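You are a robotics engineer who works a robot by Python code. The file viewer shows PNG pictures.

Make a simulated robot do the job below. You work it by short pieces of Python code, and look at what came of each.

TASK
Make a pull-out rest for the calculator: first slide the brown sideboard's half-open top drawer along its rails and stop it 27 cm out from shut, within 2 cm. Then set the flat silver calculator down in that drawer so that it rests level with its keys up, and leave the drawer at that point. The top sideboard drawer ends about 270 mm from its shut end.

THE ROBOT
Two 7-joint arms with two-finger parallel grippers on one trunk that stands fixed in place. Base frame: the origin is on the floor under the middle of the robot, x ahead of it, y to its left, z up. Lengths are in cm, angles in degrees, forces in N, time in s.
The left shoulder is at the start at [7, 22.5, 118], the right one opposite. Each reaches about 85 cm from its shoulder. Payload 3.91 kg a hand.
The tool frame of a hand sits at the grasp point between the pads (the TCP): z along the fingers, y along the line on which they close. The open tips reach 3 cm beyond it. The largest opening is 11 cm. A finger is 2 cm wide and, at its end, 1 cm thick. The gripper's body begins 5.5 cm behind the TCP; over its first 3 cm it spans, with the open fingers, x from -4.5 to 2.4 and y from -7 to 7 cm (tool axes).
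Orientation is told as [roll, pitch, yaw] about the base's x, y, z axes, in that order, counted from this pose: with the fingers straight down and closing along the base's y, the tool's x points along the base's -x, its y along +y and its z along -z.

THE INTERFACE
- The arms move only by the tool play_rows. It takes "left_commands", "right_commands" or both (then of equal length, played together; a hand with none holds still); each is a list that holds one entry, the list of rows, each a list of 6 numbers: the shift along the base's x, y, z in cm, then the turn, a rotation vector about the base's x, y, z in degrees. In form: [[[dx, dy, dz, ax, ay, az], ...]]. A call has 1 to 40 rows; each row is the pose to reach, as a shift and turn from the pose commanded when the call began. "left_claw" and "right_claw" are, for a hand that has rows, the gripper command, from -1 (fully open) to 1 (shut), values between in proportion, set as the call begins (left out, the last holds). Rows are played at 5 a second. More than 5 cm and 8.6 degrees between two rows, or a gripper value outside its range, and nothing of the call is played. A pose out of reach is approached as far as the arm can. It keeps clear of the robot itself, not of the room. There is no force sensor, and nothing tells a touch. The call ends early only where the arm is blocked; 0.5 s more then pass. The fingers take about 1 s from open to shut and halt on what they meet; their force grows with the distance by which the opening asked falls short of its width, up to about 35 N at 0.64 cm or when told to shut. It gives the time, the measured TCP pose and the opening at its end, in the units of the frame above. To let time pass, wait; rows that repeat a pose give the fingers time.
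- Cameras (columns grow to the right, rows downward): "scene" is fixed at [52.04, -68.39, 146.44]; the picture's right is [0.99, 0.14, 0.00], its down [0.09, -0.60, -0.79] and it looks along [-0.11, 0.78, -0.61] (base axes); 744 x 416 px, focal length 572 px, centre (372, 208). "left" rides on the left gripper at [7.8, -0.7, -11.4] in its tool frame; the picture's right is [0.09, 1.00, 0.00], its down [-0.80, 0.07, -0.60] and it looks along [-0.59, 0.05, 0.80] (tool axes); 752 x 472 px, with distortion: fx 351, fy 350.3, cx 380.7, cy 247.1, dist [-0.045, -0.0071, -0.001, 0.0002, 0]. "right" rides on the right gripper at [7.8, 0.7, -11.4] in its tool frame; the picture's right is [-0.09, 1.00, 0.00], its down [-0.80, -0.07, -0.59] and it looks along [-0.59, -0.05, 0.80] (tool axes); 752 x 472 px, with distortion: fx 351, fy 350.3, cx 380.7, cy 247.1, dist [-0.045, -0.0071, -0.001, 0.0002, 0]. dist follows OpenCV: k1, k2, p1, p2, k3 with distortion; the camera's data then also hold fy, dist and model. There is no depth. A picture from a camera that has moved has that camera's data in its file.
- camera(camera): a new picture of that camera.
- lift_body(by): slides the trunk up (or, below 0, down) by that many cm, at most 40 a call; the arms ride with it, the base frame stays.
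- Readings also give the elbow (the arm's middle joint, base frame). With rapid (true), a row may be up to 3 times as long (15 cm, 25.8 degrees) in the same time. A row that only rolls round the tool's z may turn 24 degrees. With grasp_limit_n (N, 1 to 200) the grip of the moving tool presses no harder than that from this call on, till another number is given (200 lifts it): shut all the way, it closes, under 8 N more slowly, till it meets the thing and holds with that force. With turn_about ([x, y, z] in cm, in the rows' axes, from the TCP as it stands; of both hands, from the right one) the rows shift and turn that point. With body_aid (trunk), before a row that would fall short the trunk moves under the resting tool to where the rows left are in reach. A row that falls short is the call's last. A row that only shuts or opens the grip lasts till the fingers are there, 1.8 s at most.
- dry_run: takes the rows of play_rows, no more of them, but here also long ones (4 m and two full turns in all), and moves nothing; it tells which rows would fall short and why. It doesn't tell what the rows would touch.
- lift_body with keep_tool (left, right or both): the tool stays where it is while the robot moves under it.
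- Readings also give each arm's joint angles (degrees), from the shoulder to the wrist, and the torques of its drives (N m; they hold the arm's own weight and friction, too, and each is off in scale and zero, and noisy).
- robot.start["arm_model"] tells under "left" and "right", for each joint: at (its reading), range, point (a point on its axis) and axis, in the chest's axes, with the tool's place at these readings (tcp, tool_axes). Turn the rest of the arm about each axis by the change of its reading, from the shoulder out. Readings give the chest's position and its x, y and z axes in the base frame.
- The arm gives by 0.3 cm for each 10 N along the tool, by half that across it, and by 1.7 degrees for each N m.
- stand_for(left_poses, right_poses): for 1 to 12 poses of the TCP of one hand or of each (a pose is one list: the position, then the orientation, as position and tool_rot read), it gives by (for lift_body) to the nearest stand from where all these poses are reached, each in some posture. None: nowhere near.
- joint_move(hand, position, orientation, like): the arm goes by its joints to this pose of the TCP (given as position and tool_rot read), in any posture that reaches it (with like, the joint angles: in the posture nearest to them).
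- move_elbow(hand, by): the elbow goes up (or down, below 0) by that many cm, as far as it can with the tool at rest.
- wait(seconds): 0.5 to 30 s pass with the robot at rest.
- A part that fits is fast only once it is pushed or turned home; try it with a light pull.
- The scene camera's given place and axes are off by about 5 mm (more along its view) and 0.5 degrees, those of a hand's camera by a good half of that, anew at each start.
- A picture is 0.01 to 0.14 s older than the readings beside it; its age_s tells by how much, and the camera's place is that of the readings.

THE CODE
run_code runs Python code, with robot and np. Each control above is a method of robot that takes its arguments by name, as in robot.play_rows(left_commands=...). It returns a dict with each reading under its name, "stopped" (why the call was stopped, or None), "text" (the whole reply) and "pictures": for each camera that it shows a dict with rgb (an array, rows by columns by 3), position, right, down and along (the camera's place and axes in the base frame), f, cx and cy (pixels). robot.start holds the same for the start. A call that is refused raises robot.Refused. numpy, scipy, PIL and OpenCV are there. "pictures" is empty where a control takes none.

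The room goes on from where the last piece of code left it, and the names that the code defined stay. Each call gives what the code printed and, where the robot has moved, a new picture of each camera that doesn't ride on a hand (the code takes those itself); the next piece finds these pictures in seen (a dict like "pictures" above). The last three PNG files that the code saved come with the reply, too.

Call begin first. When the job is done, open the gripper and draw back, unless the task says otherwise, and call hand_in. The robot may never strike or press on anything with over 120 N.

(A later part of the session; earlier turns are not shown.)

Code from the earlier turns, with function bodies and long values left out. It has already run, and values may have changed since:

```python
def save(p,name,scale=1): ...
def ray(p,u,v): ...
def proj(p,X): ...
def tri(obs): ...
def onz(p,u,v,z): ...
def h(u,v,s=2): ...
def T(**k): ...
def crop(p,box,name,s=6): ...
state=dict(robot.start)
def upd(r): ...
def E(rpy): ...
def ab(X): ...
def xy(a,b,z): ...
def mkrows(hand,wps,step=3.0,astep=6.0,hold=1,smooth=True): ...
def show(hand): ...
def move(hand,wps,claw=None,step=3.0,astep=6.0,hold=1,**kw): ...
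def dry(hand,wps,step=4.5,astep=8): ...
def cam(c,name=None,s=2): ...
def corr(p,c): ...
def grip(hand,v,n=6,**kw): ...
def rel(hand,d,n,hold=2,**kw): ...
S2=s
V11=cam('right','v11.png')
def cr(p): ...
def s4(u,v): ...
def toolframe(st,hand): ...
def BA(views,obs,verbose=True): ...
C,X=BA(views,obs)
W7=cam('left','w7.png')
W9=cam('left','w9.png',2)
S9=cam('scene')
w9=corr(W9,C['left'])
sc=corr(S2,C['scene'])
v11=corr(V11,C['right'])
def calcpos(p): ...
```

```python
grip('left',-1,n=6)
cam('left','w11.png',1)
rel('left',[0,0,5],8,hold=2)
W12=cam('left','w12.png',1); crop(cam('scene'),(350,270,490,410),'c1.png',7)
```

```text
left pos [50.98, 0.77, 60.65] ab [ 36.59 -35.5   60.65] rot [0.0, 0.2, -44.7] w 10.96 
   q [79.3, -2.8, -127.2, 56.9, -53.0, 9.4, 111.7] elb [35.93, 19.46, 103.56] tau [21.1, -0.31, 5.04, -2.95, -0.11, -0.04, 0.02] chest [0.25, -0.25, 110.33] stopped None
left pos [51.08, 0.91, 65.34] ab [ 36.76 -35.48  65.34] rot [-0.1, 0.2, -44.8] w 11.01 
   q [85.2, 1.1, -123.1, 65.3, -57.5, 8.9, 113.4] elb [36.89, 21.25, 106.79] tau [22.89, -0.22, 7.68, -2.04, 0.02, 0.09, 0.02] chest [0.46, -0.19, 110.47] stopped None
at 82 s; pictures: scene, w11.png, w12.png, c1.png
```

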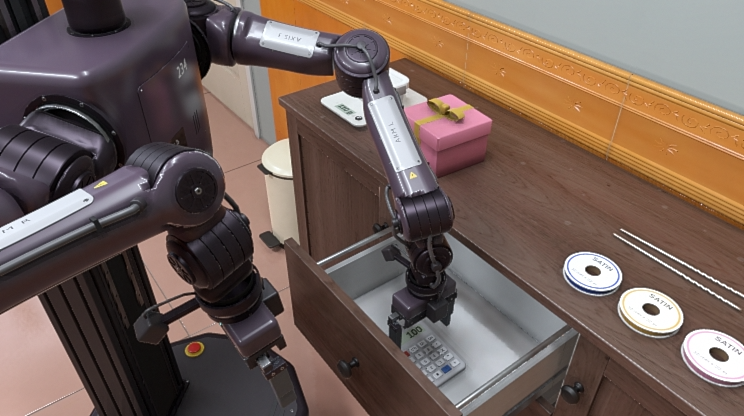

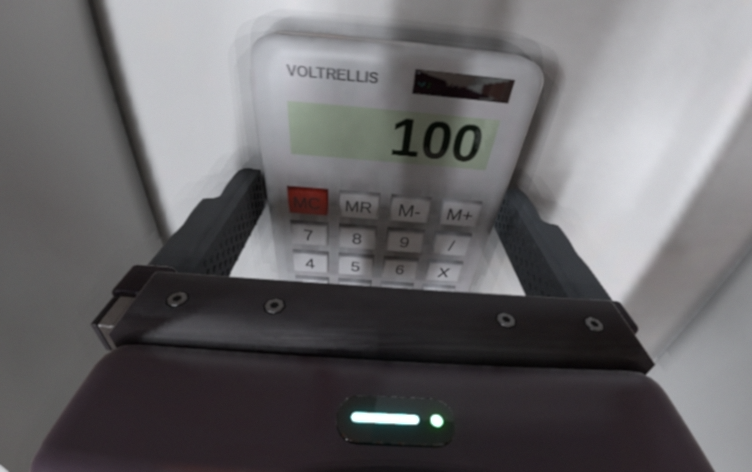

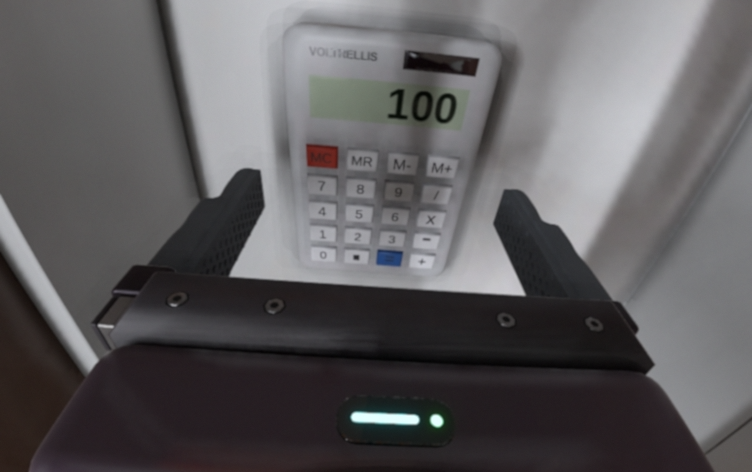

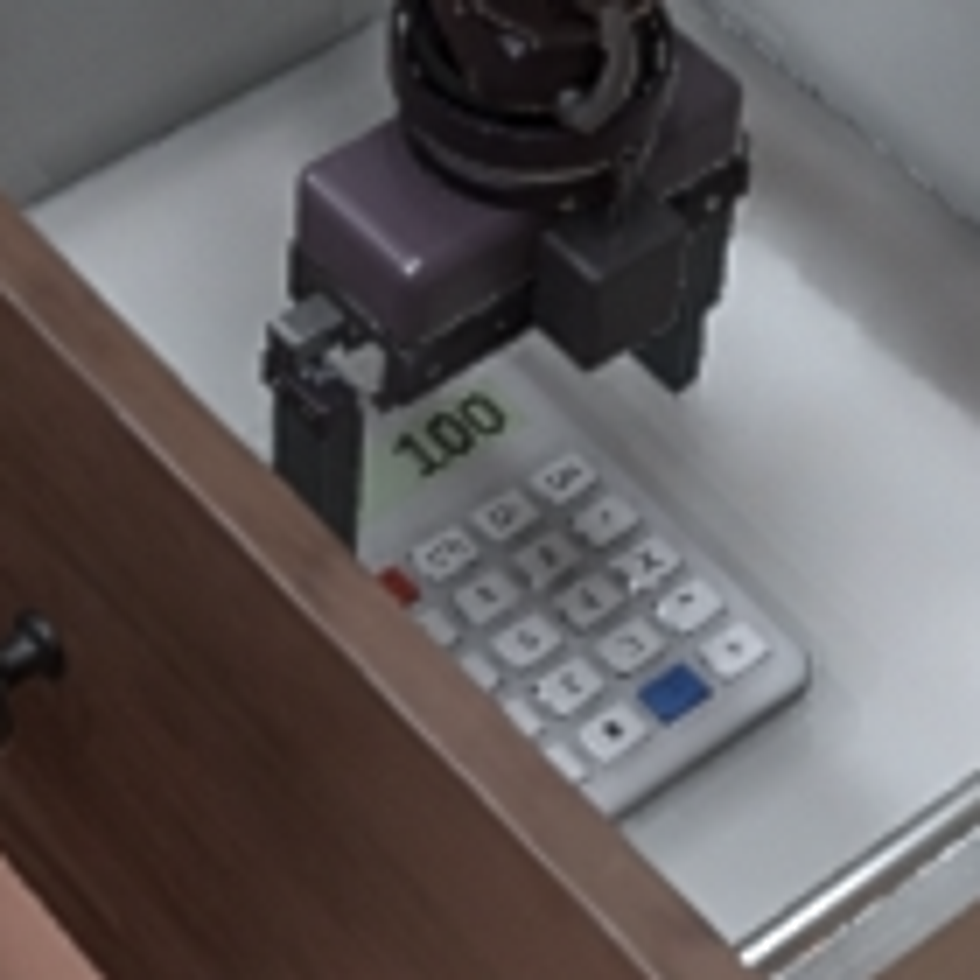

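```python
rel('left',xy(-0.6,0,23),20,hold=1)
r=upd(robot.lift_body(by=8)); show('left')
W13=cam('left','w13.png',2)
wp=[([50,22,108],[0,0,-20])]
r=dry('left',wp)
if 'every row' in r['text']: move('left',wp)
upd(robot.wait(seconds=2))
SF=cam('scene','sf.png',2)
crop(SF,(250,200,600,416),'c1.png',4)
```

```text
left pos [50.75, 0.48, 88.53] ab [ 36.23 -35.55  88.53] rot [-0.1, 0.2, -44.8] w 11.01 
   q [112.9, 7.6, -113.4, 83.1, -72.6, 25.0, 119.9] elb [35.02, 24.52, 121.28] tau [22.0, 1.09, 9.21, -4.47, -0.07, 0.15, 0.05] chest [0.45, -0.17, 110.46] stopped None
left pos [50.7, 0.4, 96.5] ab [ 36.13 -35.57  96.5 ] rot [-0.1, 0.3, -44.8] w 11.01 
   q [113.4, 7.4, -114.1, 83.3, -71.9, 25.6, 120.3] elb [34.69, 24.43, 129.43] tau [22.01, 1.44, 9.03, -4.06, -0.12, 0.15, 0.09] chest [0.46, -0.18, 118.33] stopped None
every row is in reach
left pos [49.8, 22.25, 108.07] ab [ 50.95 -19.48 108.07] rot [-0.3, -0.2, -20.1] w 11.01 
   q [138.6, 35.8, -129.2, 97.6, -78.0, 36.3, 122.2] elb [24.98, 38.86, 136.41] tau [17.35, -2.28, 7.95, -5.76, -0.08, 0.04, 0.09] chest [0.39, -0.11, 118.42] stopped None
at 92 s; pictures: scene, w13.png, sf.png, c1.png
```

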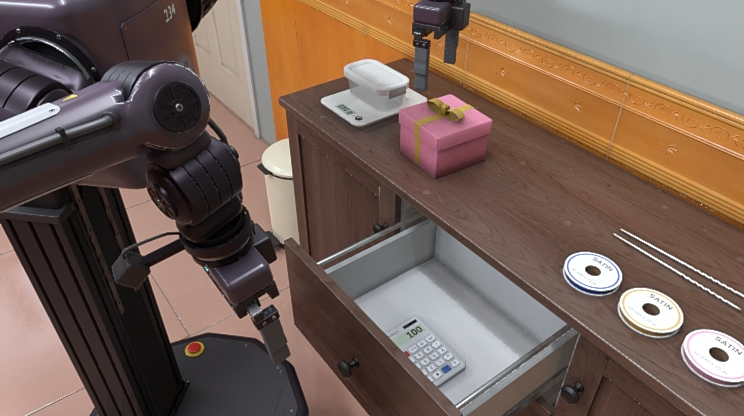

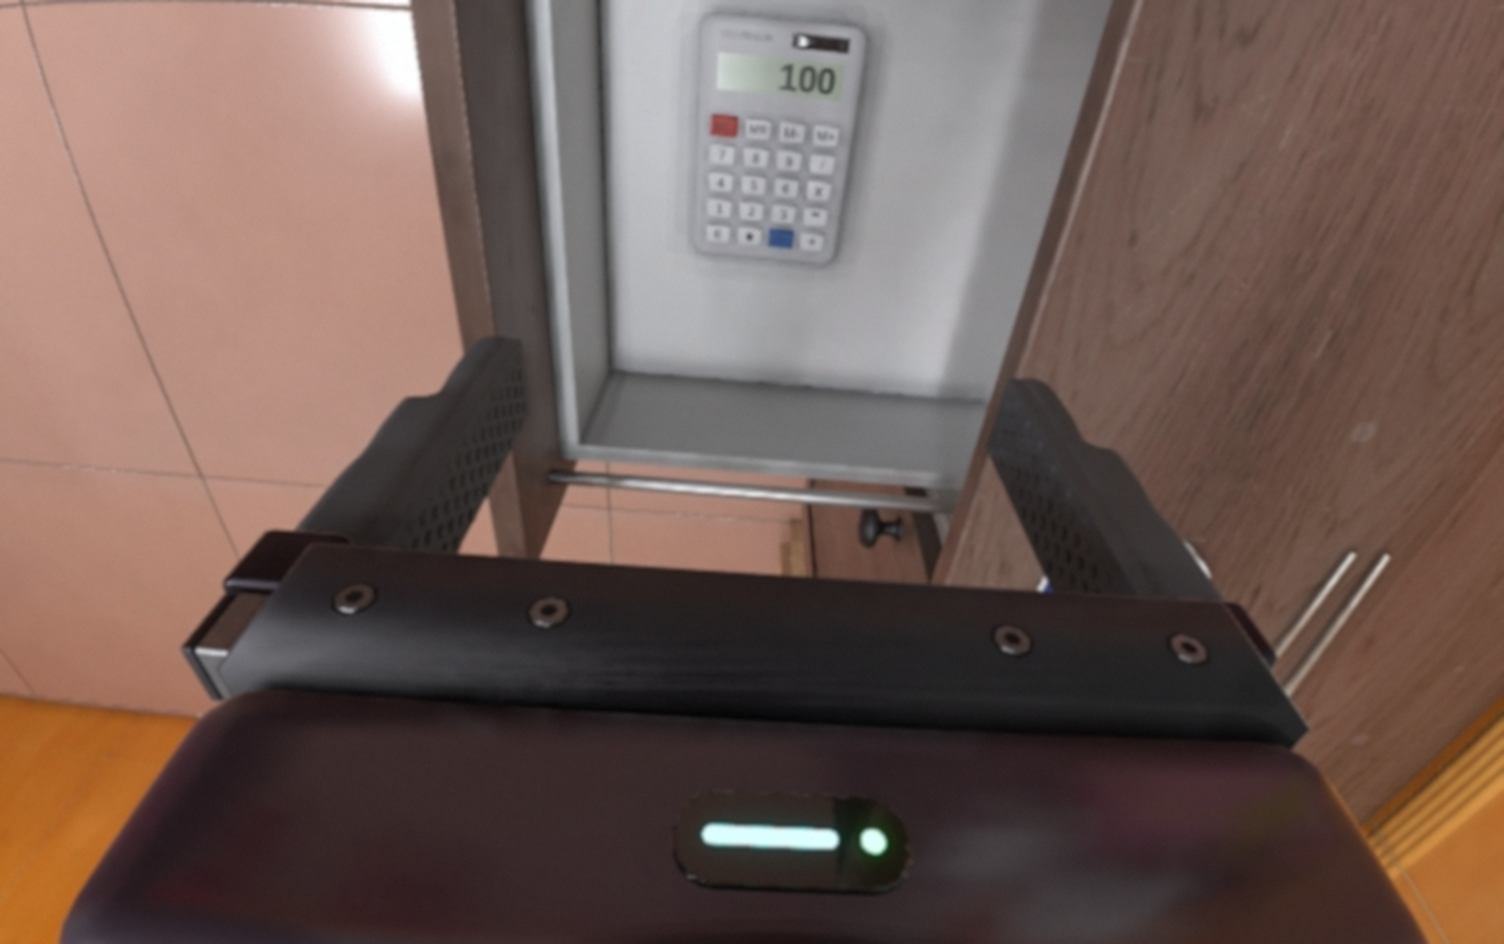

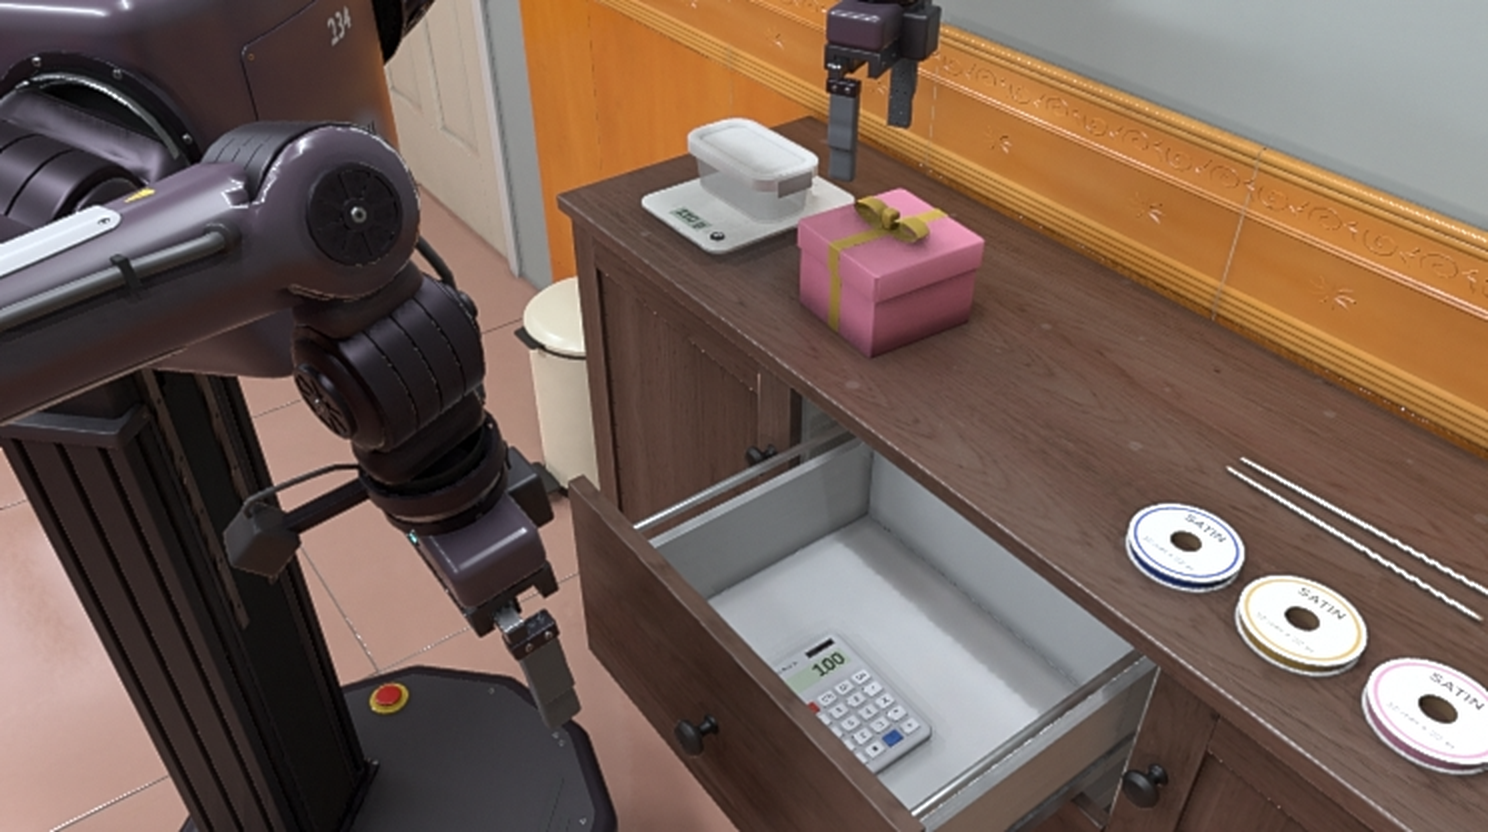

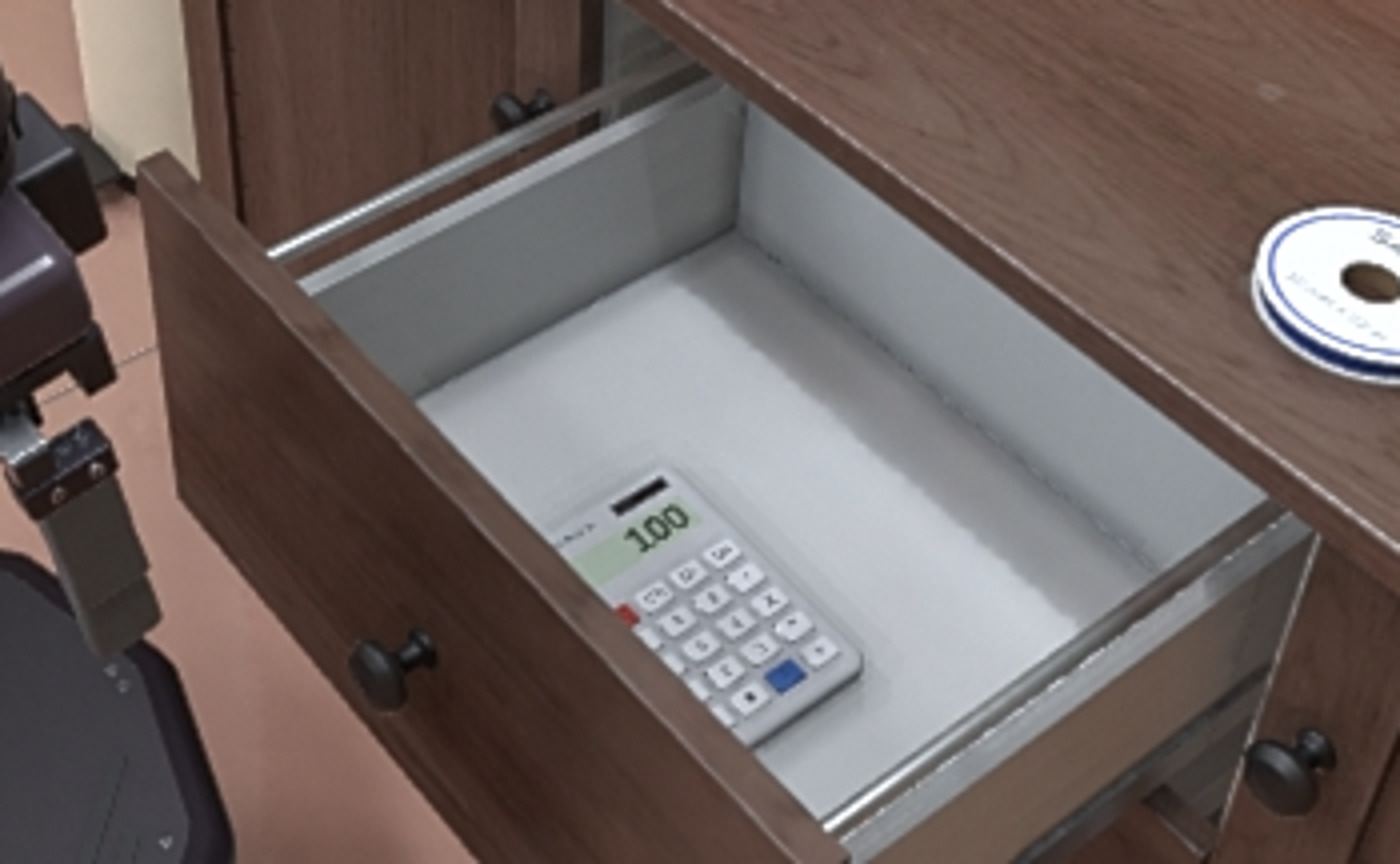

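```python
w=corr(W13,C['left']); sf=corr(SF,C['scene'])
f1=ab(onz(w,*h(411,2),77.35))[0]; f2=ab(onz(w,*h(498,550),77.35))[0]
k=ab(onz(sf,*s4(379,673),65.8))[0]
print('front plane',f1,f2,'out vs door plane',ab(X['doorbot'])[0]-(f1+f2)/2)
print('knob',k,'vs door knob',ab(X['dknob'])[0]-k,'vs shut lower drawer knob',ab(X['lknob'])[0]-k)
for n,(u,s_) in dict(blue=((781,238),(785,677)),solar=((821,43),(639,496))).items():
    print(n,ab(tri([(w,*h(*u)),(sf,*s4(*s_))])[0]).round(2))
```

```text
front plane 22.473557247318617 22.601952073020442 out vs door plane 26.724488605275173
knob 20.00234470962858 vs door knob 26.713620598207562 vs shut lower drawer knob 27.423954894196456
blue [ 37.84 -41.73  58.41]
solar [ 38.9  -29.83  59.16]
at 92 s; pictures: none, as the robot has not moved
```

Request:
hand_in()

```text
Handed in.
```

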